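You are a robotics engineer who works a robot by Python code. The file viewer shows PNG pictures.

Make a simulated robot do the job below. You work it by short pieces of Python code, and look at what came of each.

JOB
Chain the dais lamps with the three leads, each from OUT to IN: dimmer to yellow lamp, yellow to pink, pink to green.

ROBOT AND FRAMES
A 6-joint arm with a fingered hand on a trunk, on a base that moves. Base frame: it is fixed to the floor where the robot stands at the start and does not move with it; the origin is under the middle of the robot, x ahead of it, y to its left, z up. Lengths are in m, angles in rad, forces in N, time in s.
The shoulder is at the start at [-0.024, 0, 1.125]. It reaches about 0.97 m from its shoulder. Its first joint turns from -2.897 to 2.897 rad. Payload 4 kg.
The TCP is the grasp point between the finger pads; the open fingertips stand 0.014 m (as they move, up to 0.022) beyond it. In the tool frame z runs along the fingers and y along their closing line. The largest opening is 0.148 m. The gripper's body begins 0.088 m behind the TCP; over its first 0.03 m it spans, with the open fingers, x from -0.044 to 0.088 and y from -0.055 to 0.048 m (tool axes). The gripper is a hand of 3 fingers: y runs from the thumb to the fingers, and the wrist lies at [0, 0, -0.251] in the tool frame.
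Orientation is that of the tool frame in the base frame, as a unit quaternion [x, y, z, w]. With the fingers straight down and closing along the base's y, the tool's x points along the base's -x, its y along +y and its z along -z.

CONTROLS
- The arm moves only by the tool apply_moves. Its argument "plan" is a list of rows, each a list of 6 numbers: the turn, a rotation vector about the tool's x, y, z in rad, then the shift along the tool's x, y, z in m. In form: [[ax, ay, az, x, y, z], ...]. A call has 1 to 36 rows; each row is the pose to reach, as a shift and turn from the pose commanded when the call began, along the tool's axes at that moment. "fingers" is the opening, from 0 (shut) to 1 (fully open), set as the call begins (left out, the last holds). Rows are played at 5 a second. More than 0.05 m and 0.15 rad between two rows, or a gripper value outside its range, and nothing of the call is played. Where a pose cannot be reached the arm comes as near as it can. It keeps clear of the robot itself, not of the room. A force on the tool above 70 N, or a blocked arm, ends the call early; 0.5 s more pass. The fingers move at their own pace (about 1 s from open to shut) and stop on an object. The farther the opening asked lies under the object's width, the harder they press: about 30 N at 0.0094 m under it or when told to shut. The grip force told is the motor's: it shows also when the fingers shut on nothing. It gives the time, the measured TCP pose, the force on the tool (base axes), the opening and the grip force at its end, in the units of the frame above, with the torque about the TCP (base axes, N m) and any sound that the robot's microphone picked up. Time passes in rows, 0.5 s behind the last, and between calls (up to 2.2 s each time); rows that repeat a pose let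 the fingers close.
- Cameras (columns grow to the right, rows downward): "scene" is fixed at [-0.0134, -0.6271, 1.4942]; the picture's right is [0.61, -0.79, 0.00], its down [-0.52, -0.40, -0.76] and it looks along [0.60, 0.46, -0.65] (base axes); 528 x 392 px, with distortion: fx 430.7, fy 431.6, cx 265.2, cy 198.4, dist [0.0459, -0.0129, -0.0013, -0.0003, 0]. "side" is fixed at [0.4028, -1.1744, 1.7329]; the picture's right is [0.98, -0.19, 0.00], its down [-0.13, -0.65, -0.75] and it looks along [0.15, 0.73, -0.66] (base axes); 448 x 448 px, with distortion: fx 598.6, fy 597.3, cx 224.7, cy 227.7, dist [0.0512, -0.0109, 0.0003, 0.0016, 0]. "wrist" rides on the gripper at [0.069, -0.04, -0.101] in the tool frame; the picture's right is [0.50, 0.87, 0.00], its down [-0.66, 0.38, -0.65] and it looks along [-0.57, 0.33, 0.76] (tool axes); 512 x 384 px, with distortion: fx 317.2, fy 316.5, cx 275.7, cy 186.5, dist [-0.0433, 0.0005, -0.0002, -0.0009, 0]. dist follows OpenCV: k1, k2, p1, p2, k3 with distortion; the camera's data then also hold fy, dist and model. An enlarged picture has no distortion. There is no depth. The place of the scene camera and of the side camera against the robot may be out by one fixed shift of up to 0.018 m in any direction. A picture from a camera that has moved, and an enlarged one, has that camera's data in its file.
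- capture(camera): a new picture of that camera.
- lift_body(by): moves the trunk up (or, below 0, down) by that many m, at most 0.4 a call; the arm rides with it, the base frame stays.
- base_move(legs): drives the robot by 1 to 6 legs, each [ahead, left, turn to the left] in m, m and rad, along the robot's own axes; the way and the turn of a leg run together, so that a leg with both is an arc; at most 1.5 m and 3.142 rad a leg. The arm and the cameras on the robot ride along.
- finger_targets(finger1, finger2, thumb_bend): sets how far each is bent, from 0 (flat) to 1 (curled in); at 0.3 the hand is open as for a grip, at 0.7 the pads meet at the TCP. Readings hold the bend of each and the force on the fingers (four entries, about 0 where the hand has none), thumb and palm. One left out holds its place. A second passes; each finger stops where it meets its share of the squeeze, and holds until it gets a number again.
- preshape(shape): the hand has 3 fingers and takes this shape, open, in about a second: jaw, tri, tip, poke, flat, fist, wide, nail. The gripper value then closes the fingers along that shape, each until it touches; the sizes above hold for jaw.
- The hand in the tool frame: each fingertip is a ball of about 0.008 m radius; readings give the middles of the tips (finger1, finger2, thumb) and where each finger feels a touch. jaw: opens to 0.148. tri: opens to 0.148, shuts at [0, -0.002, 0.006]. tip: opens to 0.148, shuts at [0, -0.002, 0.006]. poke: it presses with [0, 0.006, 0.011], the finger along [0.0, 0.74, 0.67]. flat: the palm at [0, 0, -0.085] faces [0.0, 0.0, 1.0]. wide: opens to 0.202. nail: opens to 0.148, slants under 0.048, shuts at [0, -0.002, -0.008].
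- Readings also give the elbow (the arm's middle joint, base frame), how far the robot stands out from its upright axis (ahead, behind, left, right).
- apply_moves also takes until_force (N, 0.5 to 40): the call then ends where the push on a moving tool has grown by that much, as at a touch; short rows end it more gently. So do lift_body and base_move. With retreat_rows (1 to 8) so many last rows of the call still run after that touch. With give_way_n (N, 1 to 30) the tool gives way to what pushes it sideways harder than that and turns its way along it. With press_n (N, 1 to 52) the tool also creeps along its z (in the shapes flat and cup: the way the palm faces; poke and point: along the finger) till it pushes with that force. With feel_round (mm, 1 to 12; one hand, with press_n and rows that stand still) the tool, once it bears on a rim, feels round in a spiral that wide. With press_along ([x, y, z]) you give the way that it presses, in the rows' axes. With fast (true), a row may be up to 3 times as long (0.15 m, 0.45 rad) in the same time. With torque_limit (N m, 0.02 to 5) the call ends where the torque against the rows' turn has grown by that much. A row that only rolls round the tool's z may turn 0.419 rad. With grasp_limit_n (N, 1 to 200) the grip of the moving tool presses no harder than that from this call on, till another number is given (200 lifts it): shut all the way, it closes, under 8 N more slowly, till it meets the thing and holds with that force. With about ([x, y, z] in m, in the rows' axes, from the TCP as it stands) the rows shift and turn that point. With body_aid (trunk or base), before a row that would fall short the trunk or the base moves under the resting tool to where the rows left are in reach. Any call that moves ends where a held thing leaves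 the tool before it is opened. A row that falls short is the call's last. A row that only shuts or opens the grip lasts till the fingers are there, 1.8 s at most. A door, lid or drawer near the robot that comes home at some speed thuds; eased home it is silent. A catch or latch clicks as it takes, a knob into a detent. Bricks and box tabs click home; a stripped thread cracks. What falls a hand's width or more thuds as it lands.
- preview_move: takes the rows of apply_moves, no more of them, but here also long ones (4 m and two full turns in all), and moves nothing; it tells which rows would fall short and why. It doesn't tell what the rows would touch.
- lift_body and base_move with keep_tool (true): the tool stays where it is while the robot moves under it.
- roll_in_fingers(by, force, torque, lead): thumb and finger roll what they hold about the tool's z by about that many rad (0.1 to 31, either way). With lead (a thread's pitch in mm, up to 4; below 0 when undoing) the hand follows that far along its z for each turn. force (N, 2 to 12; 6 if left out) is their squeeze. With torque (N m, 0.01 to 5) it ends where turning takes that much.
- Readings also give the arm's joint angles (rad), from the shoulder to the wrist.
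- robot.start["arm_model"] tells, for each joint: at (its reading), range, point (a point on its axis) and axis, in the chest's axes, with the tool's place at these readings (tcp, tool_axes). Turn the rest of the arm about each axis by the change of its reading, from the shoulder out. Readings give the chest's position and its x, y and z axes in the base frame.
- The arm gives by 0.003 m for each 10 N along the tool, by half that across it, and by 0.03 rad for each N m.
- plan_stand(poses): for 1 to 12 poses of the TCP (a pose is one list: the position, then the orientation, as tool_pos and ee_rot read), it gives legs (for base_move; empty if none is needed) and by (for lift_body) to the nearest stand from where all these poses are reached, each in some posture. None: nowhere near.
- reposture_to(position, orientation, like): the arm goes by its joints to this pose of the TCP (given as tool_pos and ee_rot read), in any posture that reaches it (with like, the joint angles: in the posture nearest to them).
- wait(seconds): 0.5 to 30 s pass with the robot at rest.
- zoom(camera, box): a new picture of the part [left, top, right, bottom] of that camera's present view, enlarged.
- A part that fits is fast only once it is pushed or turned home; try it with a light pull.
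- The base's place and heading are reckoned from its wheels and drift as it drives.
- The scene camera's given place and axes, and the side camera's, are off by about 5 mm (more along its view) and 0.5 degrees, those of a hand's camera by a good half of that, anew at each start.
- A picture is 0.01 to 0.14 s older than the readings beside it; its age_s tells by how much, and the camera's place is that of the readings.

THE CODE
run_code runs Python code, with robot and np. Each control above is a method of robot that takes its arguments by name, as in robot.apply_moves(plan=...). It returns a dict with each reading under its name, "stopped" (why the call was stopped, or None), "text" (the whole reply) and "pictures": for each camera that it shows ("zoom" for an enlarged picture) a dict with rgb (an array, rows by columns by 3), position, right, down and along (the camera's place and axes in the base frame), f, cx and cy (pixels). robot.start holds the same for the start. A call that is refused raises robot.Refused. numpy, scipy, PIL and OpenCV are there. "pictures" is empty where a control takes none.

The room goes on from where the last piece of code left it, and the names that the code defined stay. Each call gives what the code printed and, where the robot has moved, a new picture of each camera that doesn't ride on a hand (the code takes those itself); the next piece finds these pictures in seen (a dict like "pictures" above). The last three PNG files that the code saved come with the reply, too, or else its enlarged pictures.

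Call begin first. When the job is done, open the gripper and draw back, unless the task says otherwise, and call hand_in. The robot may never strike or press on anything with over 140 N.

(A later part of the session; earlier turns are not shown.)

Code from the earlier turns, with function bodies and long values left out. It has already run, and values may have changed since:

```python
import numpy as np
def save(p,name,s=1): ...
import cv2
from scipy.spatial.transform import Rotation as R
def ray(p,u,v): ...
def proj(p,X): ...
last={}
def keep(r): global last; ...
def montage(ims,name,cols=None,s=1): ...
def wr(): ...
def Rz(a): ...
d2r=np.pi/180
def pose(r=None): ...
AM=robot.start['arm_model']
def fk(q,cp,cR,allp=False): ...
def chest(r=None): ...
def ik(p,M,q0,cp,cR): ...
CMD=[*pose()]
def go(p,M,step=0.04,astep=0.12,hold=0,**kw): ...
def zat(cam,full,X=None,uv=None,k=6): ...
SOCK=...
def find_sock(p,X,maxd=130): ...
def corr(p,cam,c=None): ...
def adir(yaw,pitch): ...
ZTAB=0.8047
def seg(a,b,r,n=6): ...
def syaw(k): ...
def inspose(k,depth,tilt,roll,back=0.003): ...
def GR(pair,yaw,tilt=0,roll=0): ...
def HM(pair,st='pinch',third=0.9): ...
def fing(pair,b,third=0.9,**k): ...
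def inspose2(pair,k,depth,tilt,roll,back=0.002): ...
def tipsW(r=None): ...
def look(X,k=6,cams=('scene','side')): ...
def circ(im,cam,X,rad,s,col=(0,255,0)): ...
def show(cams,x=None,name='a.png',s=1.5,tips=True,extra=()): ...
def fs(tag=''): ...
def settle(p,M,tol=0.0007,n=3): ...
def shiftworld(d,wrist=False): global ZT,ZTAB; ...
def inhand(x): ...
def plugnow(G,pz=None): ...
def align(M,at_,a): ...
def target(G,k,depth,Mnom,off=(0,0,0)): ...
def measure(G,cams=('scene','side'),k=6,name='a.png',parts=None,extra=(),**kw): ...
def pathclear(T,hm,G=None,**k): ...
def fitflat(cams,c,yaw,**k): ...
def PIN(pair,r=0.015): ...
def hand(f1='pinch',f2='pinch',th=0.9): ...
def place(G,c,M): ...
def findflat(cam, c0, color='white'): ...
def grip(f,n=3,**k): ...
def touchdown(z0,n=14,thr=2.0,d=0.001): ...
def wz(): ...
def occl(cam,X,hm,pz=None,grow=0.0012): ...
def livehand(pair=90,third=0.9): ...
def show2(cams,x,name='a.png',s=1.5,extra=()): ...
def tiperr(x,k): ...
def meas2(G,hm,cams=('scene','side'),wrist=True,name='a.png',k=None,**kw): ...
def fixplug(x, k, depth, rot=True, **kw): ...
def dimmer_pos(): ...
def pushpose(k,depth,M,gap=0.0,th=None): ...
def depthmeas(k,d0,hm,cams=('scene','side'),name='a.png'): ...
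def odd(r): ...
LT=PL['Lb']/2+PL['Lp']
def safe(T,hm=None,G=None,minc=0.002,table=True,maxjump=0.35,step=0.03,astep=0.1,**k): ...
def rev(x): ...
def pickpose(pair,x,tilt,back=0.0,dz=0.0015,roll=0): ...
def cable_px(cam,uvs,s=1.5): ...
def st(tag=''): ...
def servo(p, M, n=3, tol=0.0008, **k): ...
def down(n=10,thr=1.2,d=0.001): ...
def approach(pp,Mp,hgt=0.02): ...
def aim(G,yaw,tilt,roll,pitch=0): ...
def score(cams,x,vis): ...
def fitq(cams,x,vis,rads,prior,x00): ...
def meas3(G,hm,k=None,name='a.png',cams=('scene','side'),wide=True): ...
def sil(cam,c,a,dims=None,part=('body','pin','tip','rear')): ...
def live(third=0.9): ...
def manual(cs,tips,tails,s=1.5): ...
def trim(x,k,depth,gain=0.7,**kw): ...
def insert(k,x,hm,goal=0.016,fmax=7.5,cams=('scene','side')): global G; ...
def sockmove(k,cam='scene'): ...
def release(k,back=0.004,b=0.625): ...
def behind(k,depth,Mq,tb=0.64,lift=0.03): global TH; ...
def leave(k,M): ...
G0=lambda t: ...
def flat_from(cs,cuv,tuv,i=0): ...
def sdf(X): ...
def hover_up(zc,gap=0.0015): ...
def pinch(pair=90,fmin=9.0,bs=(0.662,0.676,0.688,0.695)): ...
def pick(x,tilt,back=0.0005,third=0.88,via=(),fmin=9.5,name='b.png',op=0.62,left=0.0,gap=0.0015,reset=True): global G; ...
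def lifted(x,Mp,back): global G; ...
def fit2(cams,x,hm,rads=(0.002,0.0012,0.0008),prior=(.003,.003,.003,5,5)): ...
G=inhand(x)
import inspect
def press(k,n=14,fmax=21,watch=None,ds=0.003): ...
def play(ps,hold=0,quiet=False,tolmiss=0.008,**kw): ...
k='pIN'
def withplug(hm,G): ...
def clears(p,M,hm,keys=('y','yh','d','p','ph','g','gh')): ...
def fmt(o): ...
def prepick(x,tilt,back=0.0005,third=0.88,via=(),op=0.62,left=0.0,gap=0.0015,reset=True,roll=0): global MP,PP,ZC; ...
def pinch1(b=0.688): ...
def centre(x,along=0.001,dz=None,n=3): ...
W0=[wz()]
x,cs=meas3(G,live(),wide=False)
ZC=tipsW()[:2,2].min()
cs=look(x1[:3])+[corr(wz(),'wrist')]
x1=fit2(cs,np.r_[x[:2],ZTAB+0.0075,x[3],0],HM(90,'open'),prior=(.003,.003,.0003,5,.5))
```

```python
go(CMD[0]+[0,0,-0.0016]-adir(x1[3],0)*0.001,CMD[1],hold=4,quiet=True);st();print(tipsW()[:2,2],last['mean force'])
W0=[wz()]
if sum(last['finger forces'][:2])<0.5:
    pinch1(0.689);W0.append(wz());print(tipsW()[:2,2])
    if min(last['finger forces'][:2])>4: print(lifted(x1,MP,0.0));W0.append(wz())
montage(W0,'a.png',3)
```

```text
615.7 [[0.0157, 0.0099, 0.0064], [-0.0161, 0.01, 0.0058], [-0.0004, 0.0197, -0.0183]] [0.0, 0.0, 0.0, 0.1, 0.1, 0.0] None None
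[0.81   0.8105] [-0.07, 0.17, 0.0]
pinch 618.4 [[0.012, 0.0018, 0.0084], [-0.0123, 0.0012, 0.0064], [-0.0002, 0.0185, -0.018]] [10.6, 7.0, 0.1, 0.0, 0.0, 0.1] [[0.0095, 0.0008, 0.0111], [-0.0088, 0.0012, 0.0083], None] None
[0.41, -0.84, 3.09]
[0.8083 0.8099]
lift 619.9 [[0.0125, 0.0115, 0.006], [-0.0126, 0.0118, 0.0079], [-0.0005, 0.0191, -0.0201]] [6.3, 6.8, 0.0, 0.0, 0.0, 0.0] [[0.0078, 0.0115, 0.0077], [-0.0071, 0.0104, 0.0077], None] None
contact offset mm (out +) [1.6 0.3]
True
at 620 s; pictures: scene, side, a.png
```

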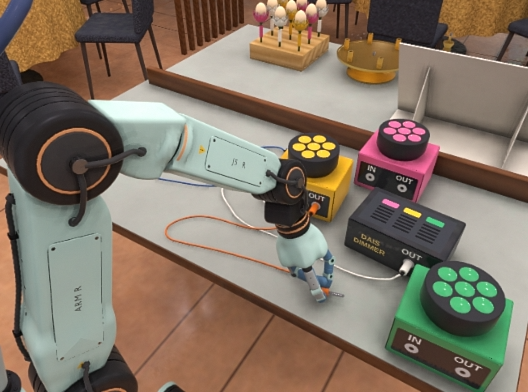

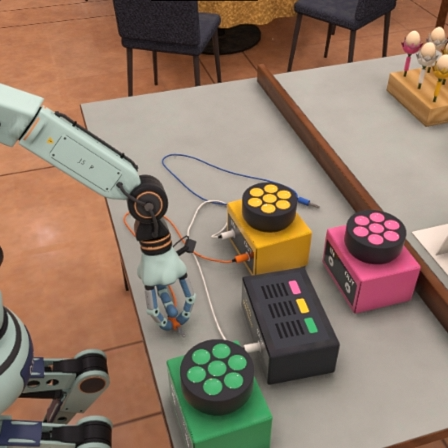

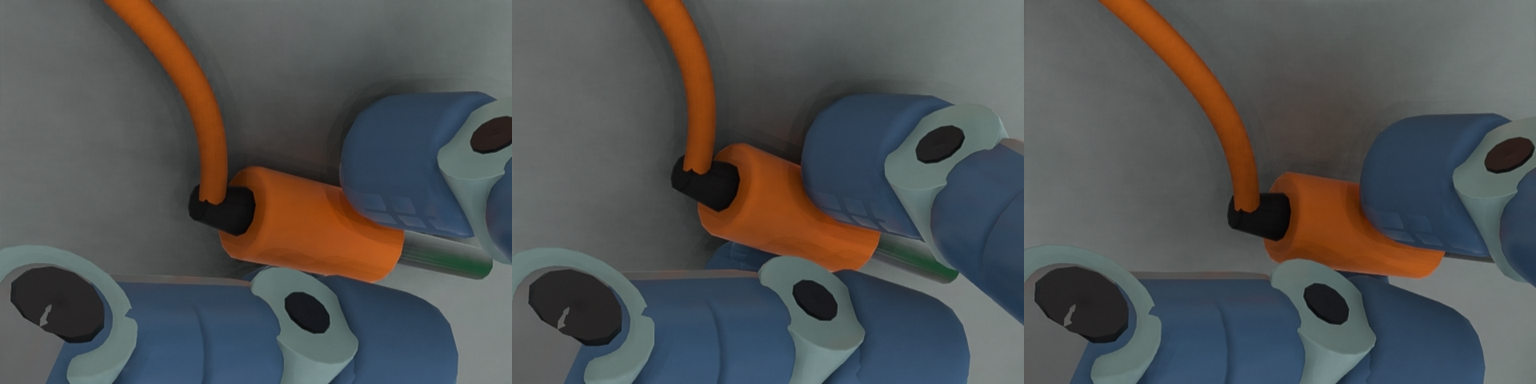

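```python
for i in range(2):
    keep(robot.wait(seconds=1.5));st()
fs()
x,cs=meas3(G,live(),wide=True)
print(inhand(x),G)
def tipsP(x): print('tips in plug frame',((tipsW()[:2]-x[:3])@np.stack([adir(*x[3:5]),adir(x[3]+90,0),np.cross(adir(*x[3:5]),adir(x[3]+90,0))],1)*1000).round(1))
tipsP(x)
```

```text
621.4 [[0.0125, 0.0115, 0.006], [-0.0126, 0.0118, 0.0079], [-0.0003, 0.0204, -0.0199]] [6.3, 6.9, 0.0, 0.1, 0.1, 0.1] [[0.0081, 0.0112, 0.007], [-0.0069, 0.0113, 0.0071], None] None
 622.9 [[0.0125, 0.0115, 0.006], [-0.0126, 0.0118, 0.0079], [-0.0003, 0.0204, -0.0199]] [6.4, 6.9, 0.0, 0.1, 0.0, 0.1] [[0.0082, 0.011, 0.0084], [-0.0068, 0.0114, 0.008], None] None
 622.9 [0.65, 0.65, 0.89] [[0.0125, 0.0115, 0.006], [-0.0126, 0.0118, 0.0079], [-0.0003, 0.0204, -0.0199]] [6.4, 6.9, 0.0, 0.1, 0.0, 0.1] 0.0154 6.4 None
plug [  0.4512  -0.4122   0.8198 -68.3811   3.3803] woff [-0.5  0.3] inl 89/99 [33, 33, 33]
(array([0.0006, 0.007 , 0.0071]), array([0.1342, 0.9509, 0.2789])) (array([0.0003, 0.0109, 0.0077]), array([-0.0692,  0.9369,  0.3426]))
tips in plug frame [[  5.6  11.2   2.3]
 [  3.  -13.8   0.7]]
at 623 s; pictures: scene, side, a.png
```

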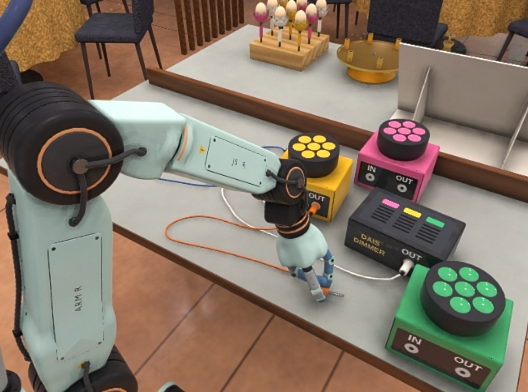

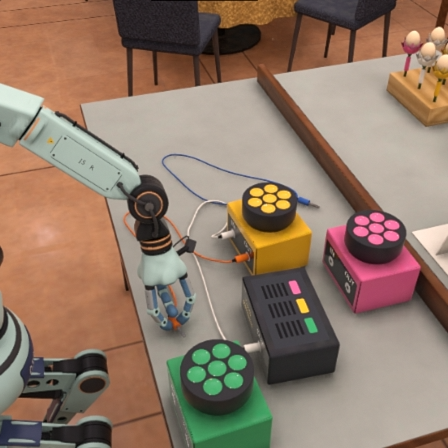

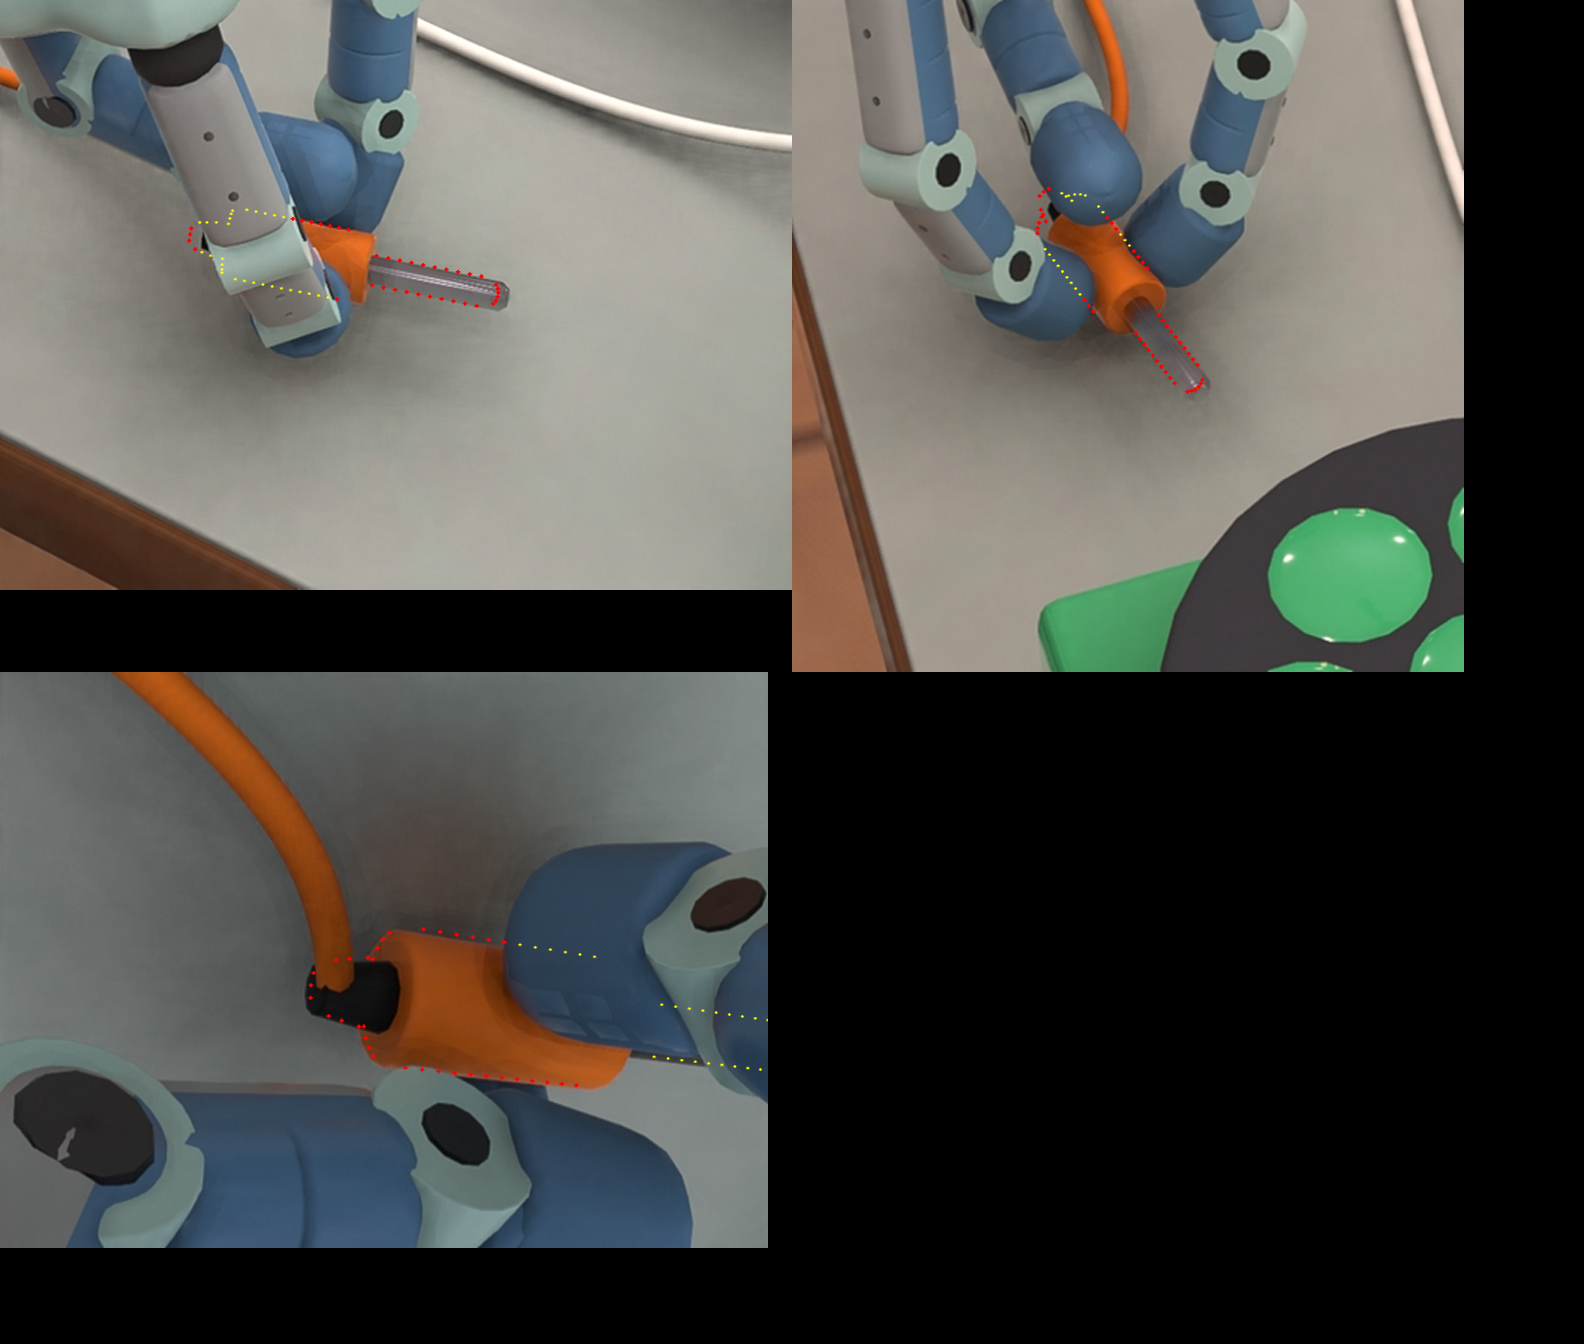

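```python
x[:3]+=adir(*x[3:5])*0.002
x=fit2(cs,x,live());G=inhand(x);print(G)
hm=live()
for roll in (-30,-28,-26,-24,-22,-20):
    for d in (-0.004,0.016):
        print('pinch',roll,d,fmt(clears(*target(G,k,d,GR(90,syaw(k),17,roll)),hm)))
```

```text
plug [  0.4528  -0.4144   0.8189 -68.8914   3.6317] woff [-2.9  1.3] inl 104/112 [38, 41, 33]
(array([0.0017, 0.009 , 0.0087]), array([0.1254, 0.9532, 0.2751]))
pinch -30 -0.004 y:f1m 18.5 yh:cam 17.3 d:thp 4.8
pinch -30 0.016 yh:cam 16.1 p:f1m 13.6 d:thp 6.3
pinch -28 -0.004 y:f1m 17.1 yh:cam 13.0 d:thp 6.6
pinch -28 0.016 y:f1m 19.4 yh:cam 11.8 p:f1m 13.6 d:thp 8.0
pinch -26 -0.004 y:f1m 15.8 yh:cam 8.7 d:thp 8.3
pinch -26 0.016 y:f1m 18.1 yh:cam 7.5 p:f1m 13.6 d:thp 9.8
pinch -24 -0.004 y:f1m 14.0 yh:cam 4.5 d:thp 10.1
pinch -24 0.016 y:f1p 16.3 yh:cam 3.1 p:f1m 13.6 d:thp 11.5
pinch -22 -0.004 y:f1p 11.6 yh:cam 0.2 d:thp 11.8
pinch -22 0.016 y:f1p 14.0 yh:cam -1.2 p:f1m 13.6 d:thp 13.3
pinch -20 -0.004 y:f1p 9.2 yh:cam -4.1 d:thp 13.6
pinch -20 0.016 y:f1p 11.7 yh:cam -5.5 p:f1m 13.6 d:thp 15.0
at 623 s; pictures: none, as the robot has not moved
```

```python
Mn=aim(G,syaw(k),17,-27)
xn=plugnow(G)
T2=[(CMD[0]+[0.003,0.005,0.018],CMD[1]),place(G,[0.475,-0.385,0.85],aim(G,-35,17,-8)),place(G,[0.52,-0.36,0.87],aim(G,6,17,-20))]
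r=safe(T2,hm,G,step=0.005,astep=0.03,hold=2,quiet=True);st()
x,cs=meas3(G,live(),wide=False);print(inhand(x),G);tipsP(x)
```

```text
chk err 0.0000 jump 0.06 min|j6| 0.68 [ 0.54 -0.    0.    1.87  0.61  1.09 -0.75]
path clearance (np.float64(0.0134), 'plug', 'table', array([ 0.449, -0.402,  0.829]))
 633.9 [[0.0125, 0.0115, 0.006], [-0.0113, 0.0123, 0.0073], [-0.0002, 0.0195, -0.0203]] [6.2, 6.8, 0.1, 0.0, 0.0, 0.0] [[0.0077, 0.0107, 0.0084], [-0.0055, 0.0113, 0.0091], None] None
plug [ 0.5187 -0.3607  0.8695  4.7592  0.2788] woff [-0.8  0.2] inl 57/64 [2, 31, 31]
(array([0.0009, 0.0087, 0.0092]), array([0.1056, 0.9583, 0.2655])) (array([0.0017, 0.009 , 0.0087]), array([0.1254, 0.9532, 0.2751]))
tips in plug frame [[  3.1   9.3   7.5]
 [  1.7 -12.7  -1.6]]
at 634 s; pictures: scene, side, a.png
```

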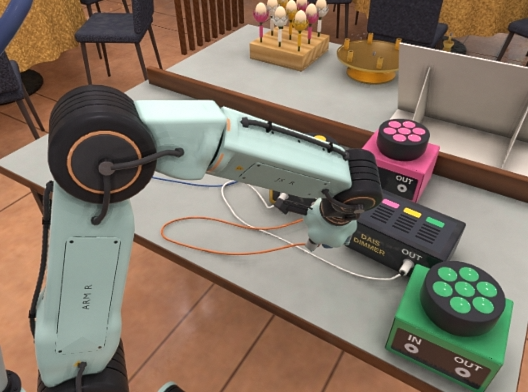

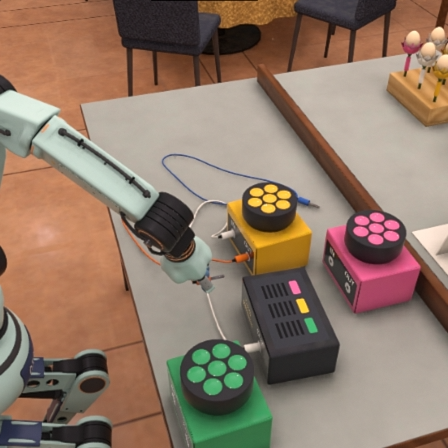

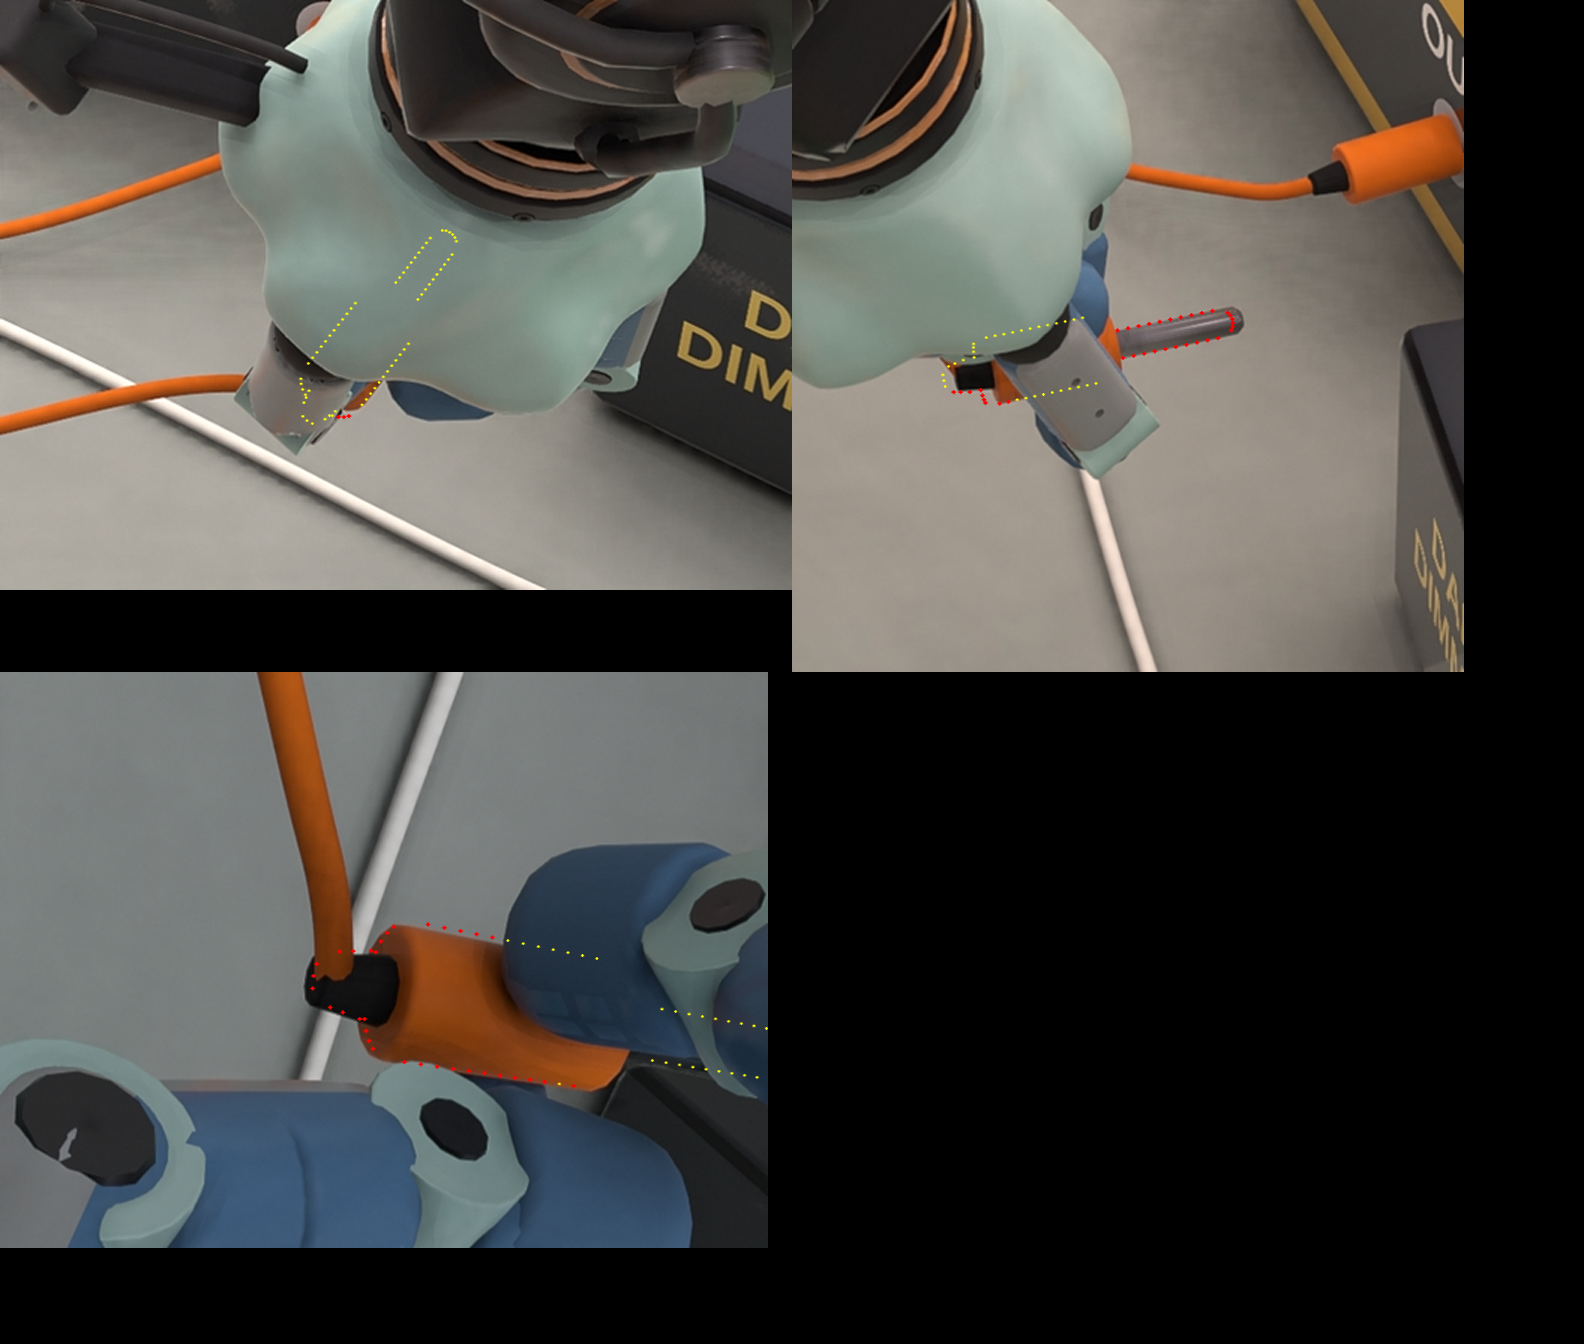

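```python
Mn=aim(G,syaw(k),17,-27);hm=live()
pt,Mt=target(G,k,-0.008,Mn)
up=-(Mt[:,2]-adir(syaw(k),0)*(Mt[:,2]@adir(syaw(k),0)));up/=np.linalg.norm(up)
T2=[place(G,[0.555,-0.357,0.912],Mn),place(G,[0.60,-0.354,0.918],Mn),place(G,[0.70,-0.346,0.922],Mn),(pt+[-0.004,-0.008,0.06],Mt),(pt+[-0.002,-0.003,0.03],Mt)]
pathclear(T2+[(pt,Mt)],hm,G)
r=safe(T2,hm,G,step=0.005,astep=0.03,hold=2,quiet=True,minc=0.004);st()
x,cs=meas3(G,live(),k,wide=False);print(inhand(x),G);tipsP(x)
save(wr()['rgb'],'b.png',2)
```

```text
path clearance (np.float64(0.0072), 'thp', 'd', array([ 0.737, -0.342,  0.849]))
Traceback (most recent call last):
  File "code8", line 38, in chk
    q2,e=ik(p,M,q,cp,cR);worst=max(worst,e);jump=max(jump,np.abs(q2-q).max());q=q2;mn=min(mn,abs(q[5]))
         ~~^^^^^^^^^^^^^
  File "code7", line 23, in ik
    s=least_squares(f,np.clip(np.array(q0)[idx],rng[idx,0]+1e-3,rng[idx,1]-1e-3),bounds=(rng[idx,0],rng[idx,1]))
  File "code7", line 21, in f
    q=np.zeros(7);q[idx]=x;a,b=fk(q,cp,cR)
                               ~~^^^^^^^^^
  File "code7", line 8, in fk
    js.append(cp+cR@(Rm@pt[i]+t))
                     ~~^~~~~~
ValueError: matmul: Input operand 1 does not have enough dimensions (has 0, gufunc core with signature (n?,k),(k,m?)->(n?,m?) requires 1)
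at 634 s; pictures: none, as the robot has not moved
```

```python
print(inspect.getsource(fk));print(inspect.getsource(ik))
import types,builtins,dis
used=set()
def names(co):
    for ins in dis.get_instructions(co):
        if ins.opname=='LOAD_GLOBAL': used.add(ins.argval)
    for c_ in co.co_consts:
        if isinstance(c_,types.CodeType): names(c_)
for n_,f_ in list(globals().items()):
    if isinstance(f_,types.FunctionType) and f_.__globals__ is globals(): names(f_.__code__)
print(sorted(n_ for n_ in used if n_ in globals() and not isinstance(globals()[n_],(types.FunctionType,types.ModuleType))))
print(robot.start['arm_model'])
```

```text
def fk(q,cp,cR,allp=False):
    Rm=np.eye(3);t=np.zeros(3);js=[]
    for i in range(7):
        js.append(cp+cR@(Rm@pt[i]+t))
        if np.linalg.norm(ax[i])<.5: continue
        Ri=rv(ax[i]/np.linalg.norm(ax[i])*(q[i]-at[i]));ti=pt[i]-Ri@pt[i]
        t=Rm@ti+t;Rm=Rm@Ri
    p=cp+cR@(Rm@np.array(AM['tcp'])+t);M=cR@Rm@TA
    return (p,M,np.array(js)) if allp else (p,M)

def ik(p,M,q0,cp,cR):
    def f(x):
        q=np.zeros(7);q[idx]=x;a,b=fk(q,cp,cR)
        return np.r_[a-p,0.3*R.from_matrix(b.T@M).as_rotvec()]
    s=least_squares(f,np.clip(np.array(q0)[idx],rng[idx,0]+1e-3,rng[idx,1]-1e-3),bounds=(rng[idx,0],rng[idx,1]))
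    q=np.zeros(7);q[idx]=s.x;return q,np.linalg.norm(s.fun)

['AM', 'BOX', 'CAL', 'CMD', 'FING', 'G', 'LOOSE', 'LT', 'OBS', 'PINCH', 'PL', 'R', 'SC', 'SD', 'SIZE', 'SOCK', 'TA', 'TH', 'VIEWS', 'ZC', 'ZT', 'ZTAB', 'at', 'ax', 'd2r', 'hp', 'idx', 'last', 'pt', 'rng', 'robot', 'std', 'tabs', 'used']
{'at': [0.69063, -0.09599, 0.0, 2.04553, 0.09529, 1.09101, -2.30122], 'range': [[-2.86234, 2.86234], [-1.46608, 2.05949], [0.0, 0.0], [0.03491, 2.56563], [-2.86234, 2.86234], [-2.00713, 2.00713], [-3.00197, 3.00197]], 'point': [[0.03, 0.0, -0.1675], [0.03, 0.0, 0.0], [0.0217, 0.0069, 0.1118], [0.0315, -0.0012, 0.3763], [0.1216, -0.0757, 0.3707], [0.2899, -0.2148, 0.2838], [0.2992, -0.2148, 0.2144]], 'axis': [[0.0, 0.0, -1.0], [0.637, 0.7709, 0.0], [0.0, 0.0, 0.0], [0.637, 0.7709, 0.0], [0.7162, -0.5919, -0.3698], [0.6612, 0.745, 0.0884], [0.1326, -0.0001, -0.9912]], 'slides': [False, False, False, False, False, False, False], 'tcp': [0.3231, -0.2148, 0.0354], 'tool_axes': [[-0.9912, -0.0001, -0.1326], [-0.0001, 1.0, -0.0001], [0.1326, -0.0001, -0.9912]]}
at 634 s; pictures: none, as the robot has not moved
```

```python
P_t,M_t=pt,Mt
pt=np.array(AM['point'],float)
pf,Mf=fk(np.array(last['joint angles']),*chest());print((pf-pose()[0])*1000,np.degrees(R.from_matrix(Mf.T@pose()[1]).magnitude()))
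r=safe(T2,hm,G,step=0.005,astep=0.03,hold=2,quiet=True,minc=0.004);st()
x,cs=meas3(G,live(),k,wide=False);print(inhand(x),G);tipsP(x)
save(wr()['rgb'],'b.png',2)
```

```text
[-0.0113 -0.7058  0.4255] 0.09747252478841838
chk err 0.0000 jump 0.03 min|j6| 1.11 [ 0.36  0.61  0.    0.87  0.6   1.39 -0.35]
path clearance (np.float64(0.0103), 'plug', 'p', array([ 0.735, -0.345,  0.879]))
 646.6 [[0.0125, 0.0115, 0.006], [-0.0113, 0.0123, 0.0073], [0.0002, 0.0201, -0.0202]] [6.5, 6.7, 0.0, 0.0, 0.1, 0.1] [[0.0082, 0.0108, 0.0073], [-0.0062, 0.011, 0.0085], None] None
plug [ 0.7463 -0.3411  0.8695  7.4588  6.0234] woff [-0.2 -0.3] inl 47/56 [19, 7, 30]
tip depth/left/up mm [-9.7705 -1.9678 30.0156] dyaw 1.5 pitch 6.0
(array([-0.0009,  0.0102,  0.0123]), array([0.1946, 0.9623, 0.1898])) (array([0.0017, 0.009 , 0.0087]), array([0.1254, 0.9532, 0.2751]))
tips in plug frame [[  2.7   8.9  11.5]
 [ -0.9 -11.7   0.1]]
at 647 s; pictures: scene, side, a.png, b.png
```

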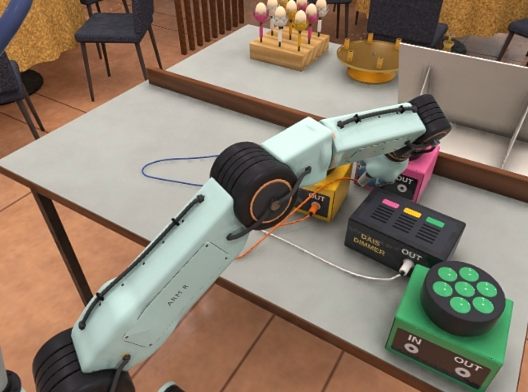

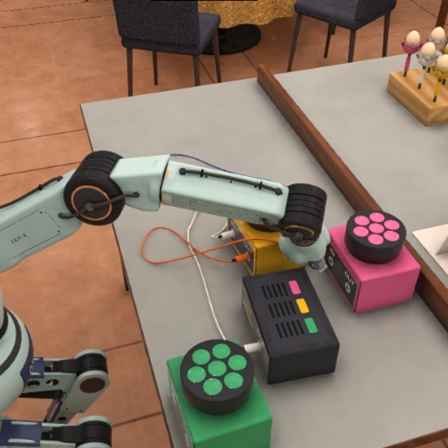

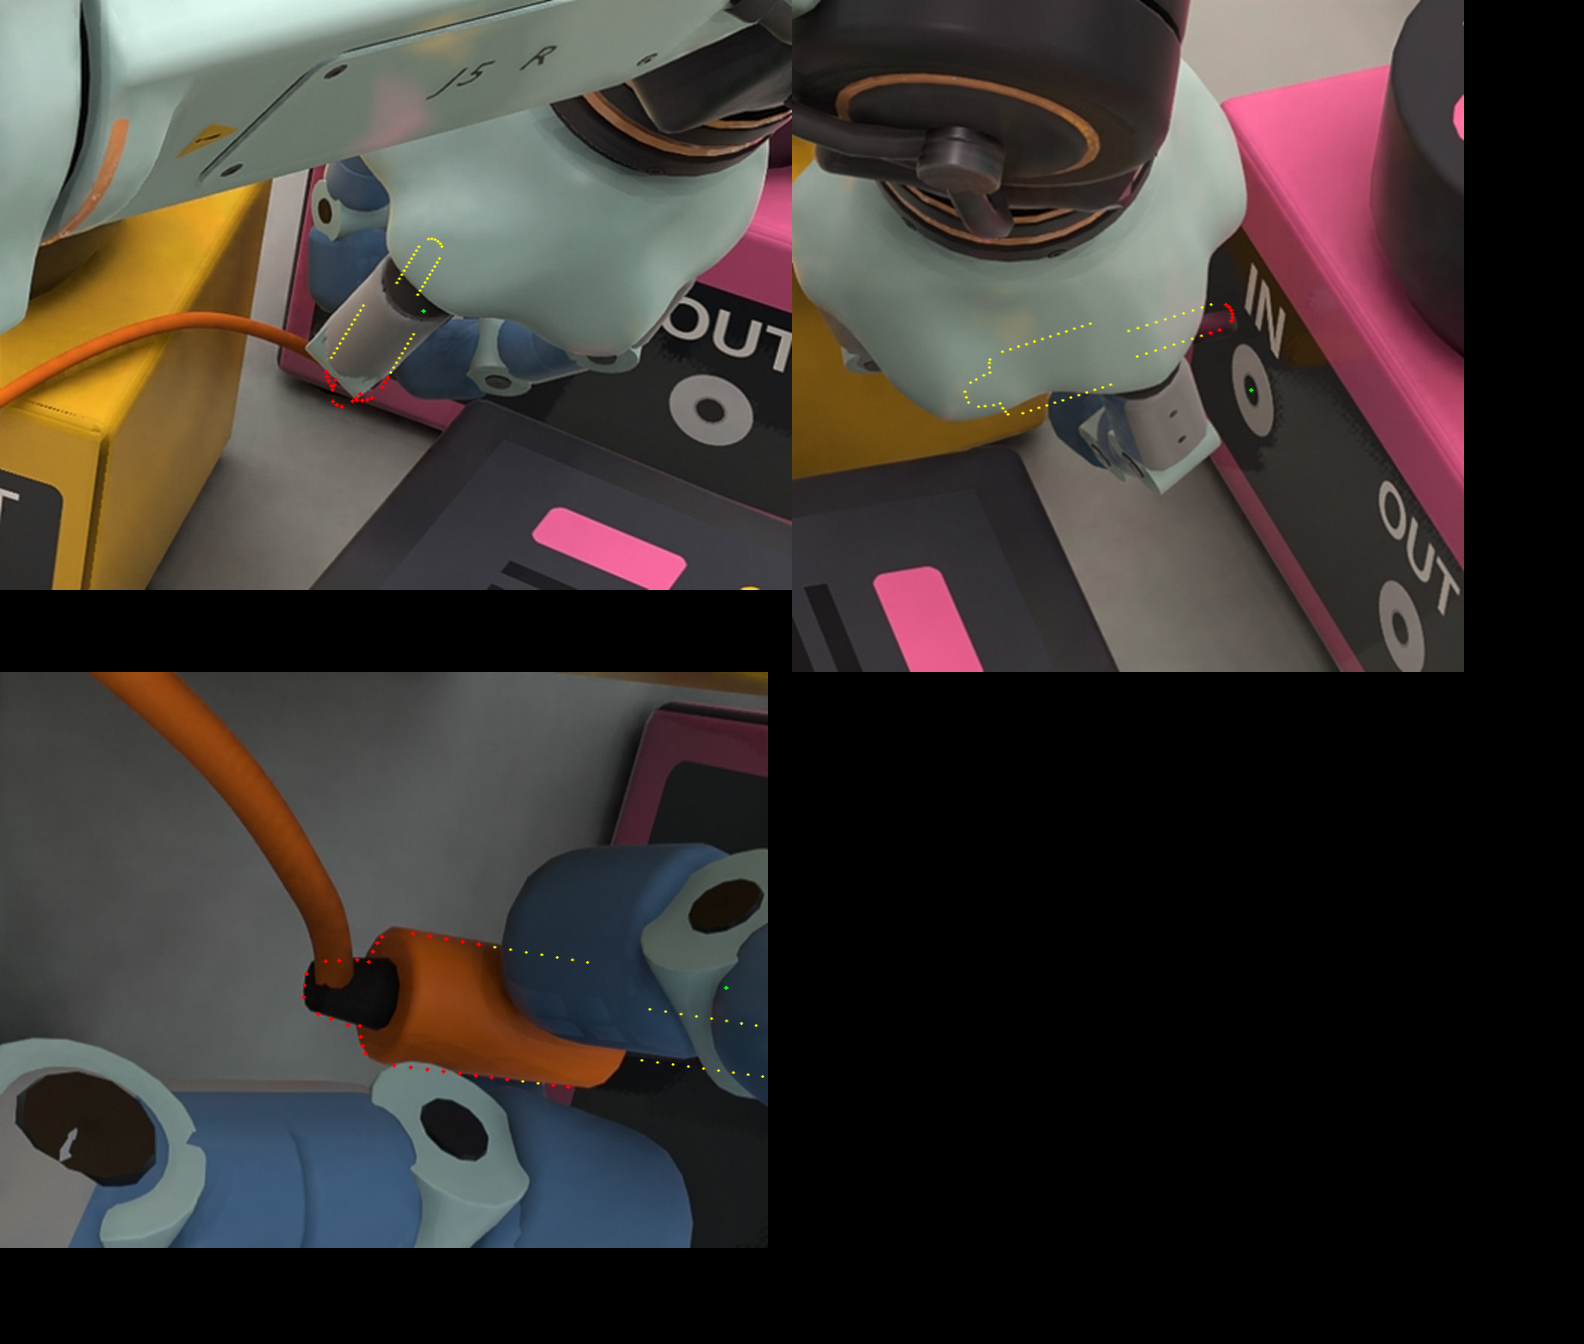

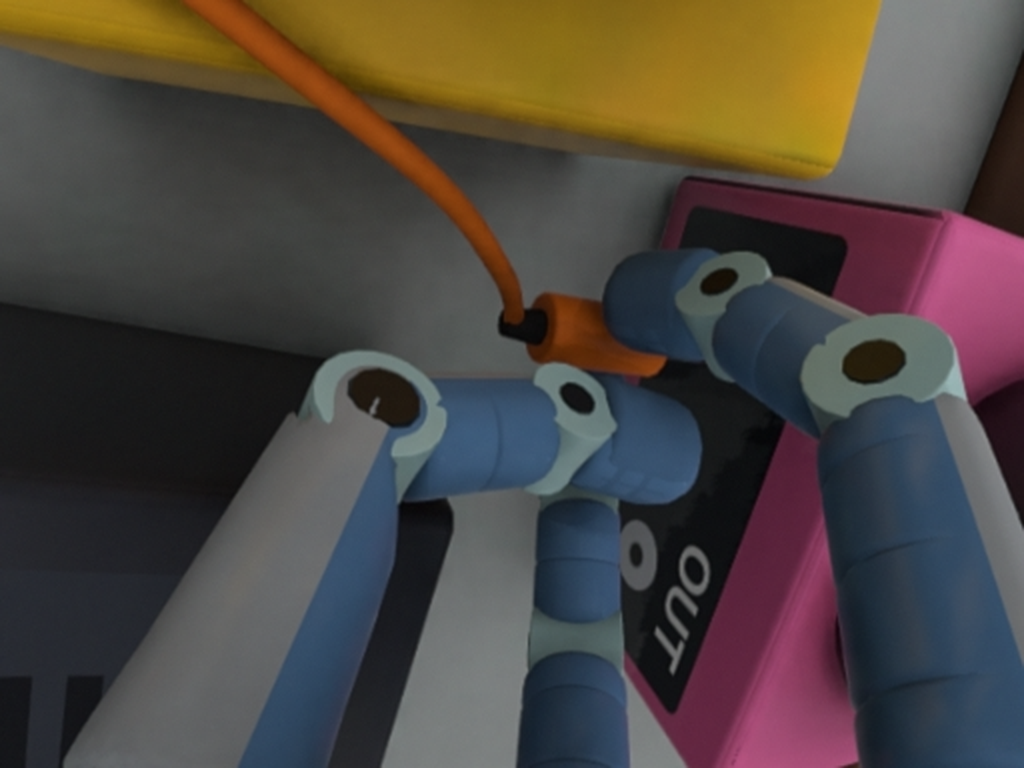

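```python
P_t,M_t=target(G,k,-0.006,Mn)
r=safe([(P_t,M_t)],hm,G,step=0.004,astep=0.03,hold=3,quiet=True,minc=0.003,until_force=3);st();print(last['mean force'])
def views(k,G,name='a.png',s=1.5):
    x0=plugnow(G);tip=x0[:3]+adir(*x0[3:5])*LT
    c1=look(SOCK[k]-adir(syaw(k),0)*0.005,6,('side','scene'));W=wr();c3=corr(zat('wrist',corr(W,'wrist'),SOCK[k]-adir(syaw(k),0)*0.015,k=2.8),'wrist')
    cs=c1+[c3];show2(cs,x0,name,s,extra=[SOCK[k]]);tiperr(x0,k);return cs,W
cs,W=views(k,G)
```

```text
chk err 0.0000 jump 0.02 min|j6| 1.32 [ 0.34  0.63  0.    0.92  0.61  1.32 -0.38]
path clearance (np.float64(0.006), 'plug', 'p', array([ 0.739, -0.342,  0.849]))
 649.1 [[0.0125, 0.0115, 0.006], [-0.0113, 0.0123, 0.0073], [0.0002, 0.0201, -0.0202]] [6.4, 6.7, 0.0, 0.1, 0.1, 0.0] [[0.0083, 0.0111, 0.0077], [-0.0059, 0.0113, 0.0083], None] None
[-0.04, 0.26, 0.27]
tip depth/left/up mm [-5.4302  0.2303  1.6296] dyaw 0.1 pitch -0.1
at 649 s; pictures: scene, side, a.png
```

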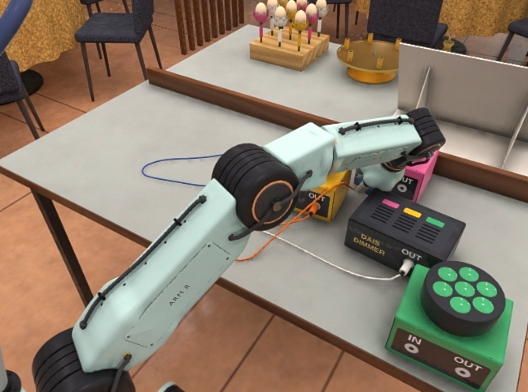

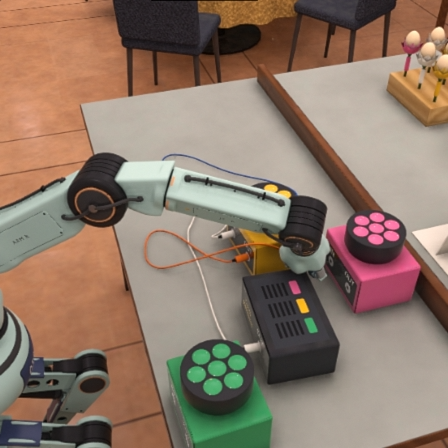

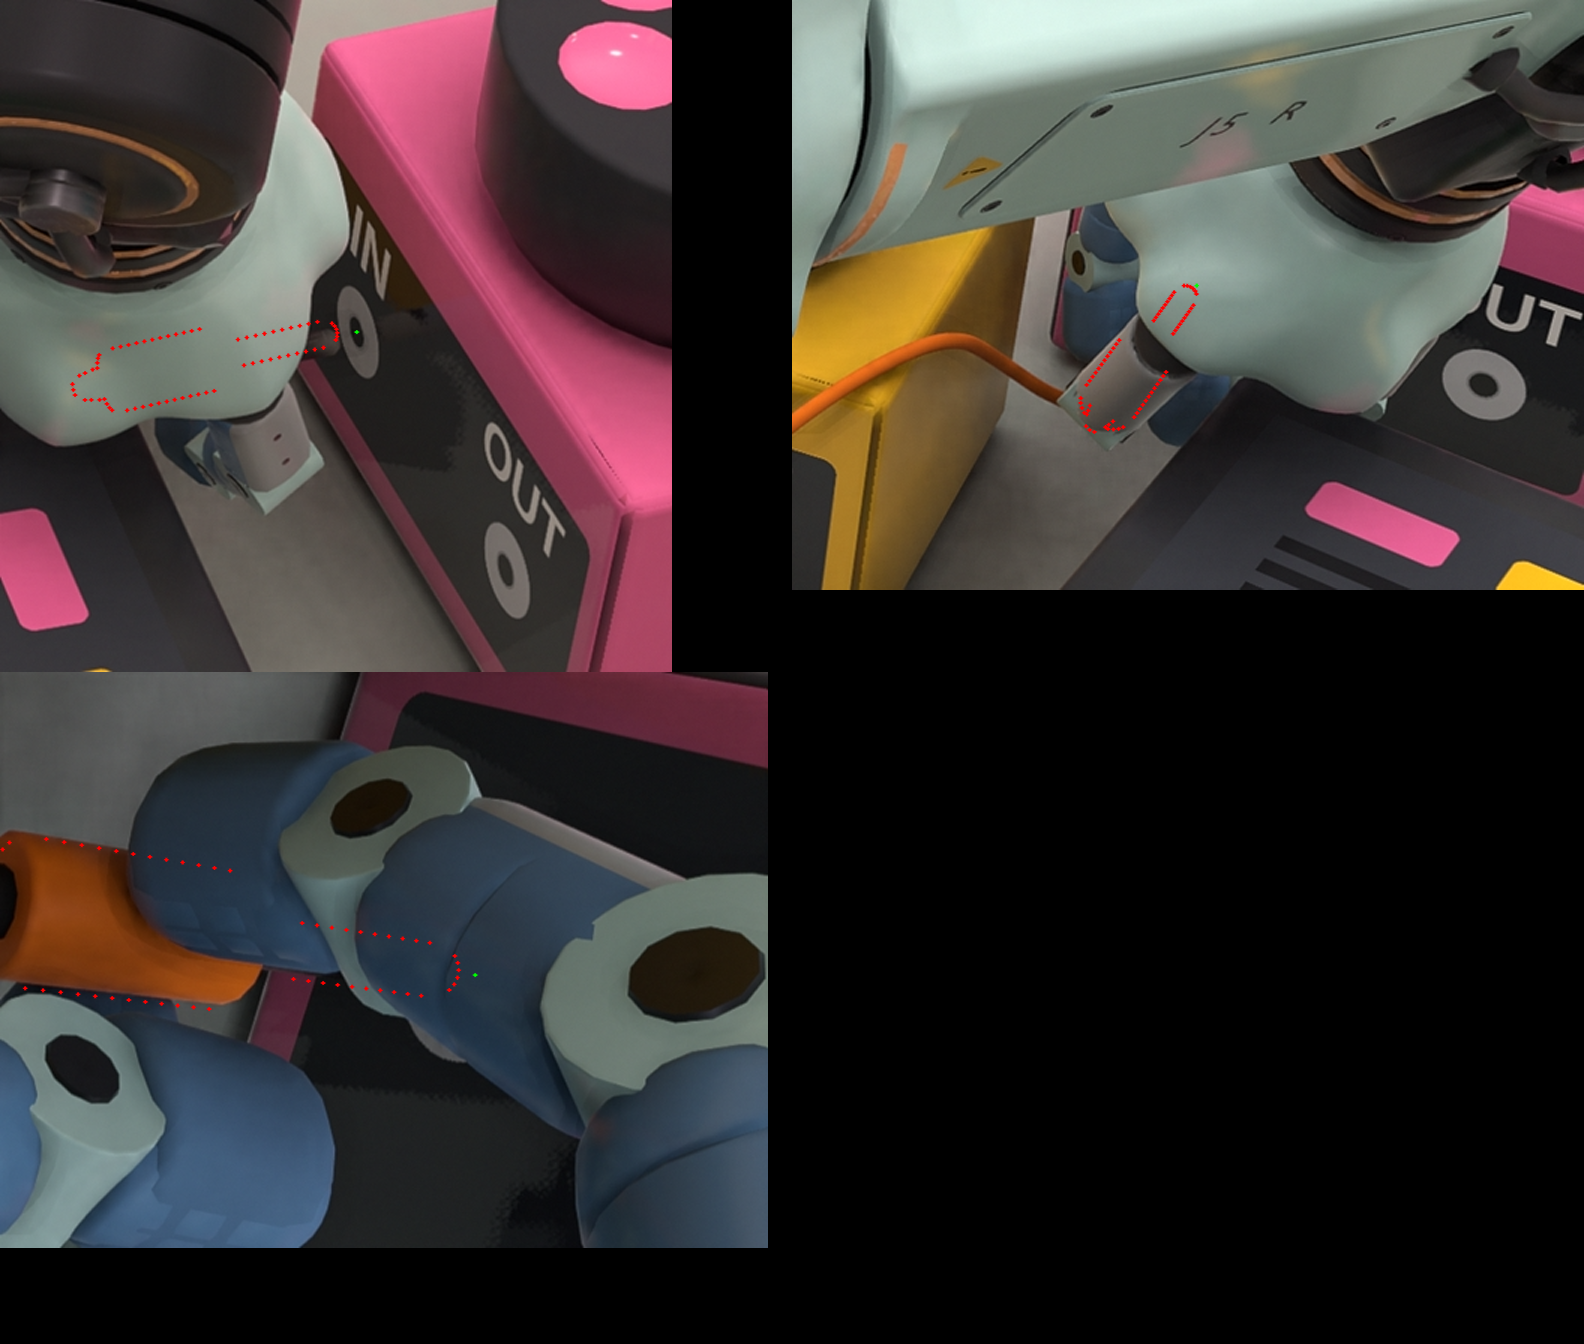

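```python
def ringpts(k,r_=0.0115,n=36):
    l_=adir(syaw(k)+90,0);t_=np.linspace(0,2*np.pi,n,endpoint=False);return SOCK[k]+r_*(np.cos(t_)[:,None]*l_+np.sin(t_)[:,None]*np.array([0,0,1]))
def crop(cm,X,half=45,s=8,dots=(),gamma=0.6):
    u,v=proj(cm,X)[0];u0,v0=int(u-half),int(v-half)
    im=cv2.copyMakeBorder(cm['rgb'],200,200,200,200,0)[v0+200:v0+200+2*half,u0+200:u0+200+2*half];im=(255*(im/255.)**gamma).astype(np.uint8);im=cv2.resize(im,None,fx=s,fy=s,interpolation=cv2.INTER_CUBIC)
    for P_,col in dots:
        for uu,vv in (proj(cm,P_)-[u0,v0]+.5)*s-.5: cv2.circle(im,(int(uu*16),int(vv*16)),24,col,-1,cv2.LINE_AA,4)
    return im,(u0,v0,s)
def wristreg(kk):
    W=corr(wr(),'wrist');z=corr(zat('wrist',W,SOCK[kk],k=4),'wrist');c=find_sock(z,SOCK[kk])
    if c is None: print('ring not found');return None,z
    o,d=ray(z,*c);X=o+d*((SOCK[kk]-o)@d)/(d@d);e=X-SOCK[kk];print(kk,'seen minus model (socket frame) mm',(Rz(syaw(kk)*d2r).T@e*1000).round(2));return e,z
e,zO=wristreg('pOUT')
x0=plugnow(G)
wv=corr(wz(),'wrist');xw=fit2([wv],x0,live(),prior=(.002,.002,.002,2,2));print((xw-x0)[:3]*1000)
i1,_=crop(cs[0],SOCK[k],42,8,[(ringpts(k),(0,255,0)),(ringpts(k,0.004),(0,255,0)),(sil(cs[0],x0[:3],adir(*x0[3:5]))[0],(255,0,0))])
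i2,_=crop(cs[2],SOCK[k],84,4,[(ringpts(k),(0,255,0))])
i3,_=crop(zO,SOCK['pOUT'],84,4,[(ringpts('pOUT'),(0,255,0))])
i4,_=crop(wv,x0[:3],168,2,[(sil(wv,xw[:3],adir(*xw[3:5]))[0],(255,0,0))])
montage([i1,i2,i3,i4],'a.png',2)
```

```text
pOUT seen minus model (socket frame) mm [-0.8  0.1 -0.9]
plug [ 0.7497 -0.3375  0.8439  6.1295 -0.3474] woff [-0.1 -0. ] inl 32/33 [33]
[-0.3068 -0.0542 -1.9929]
at 649 s; pictures: a.png
```

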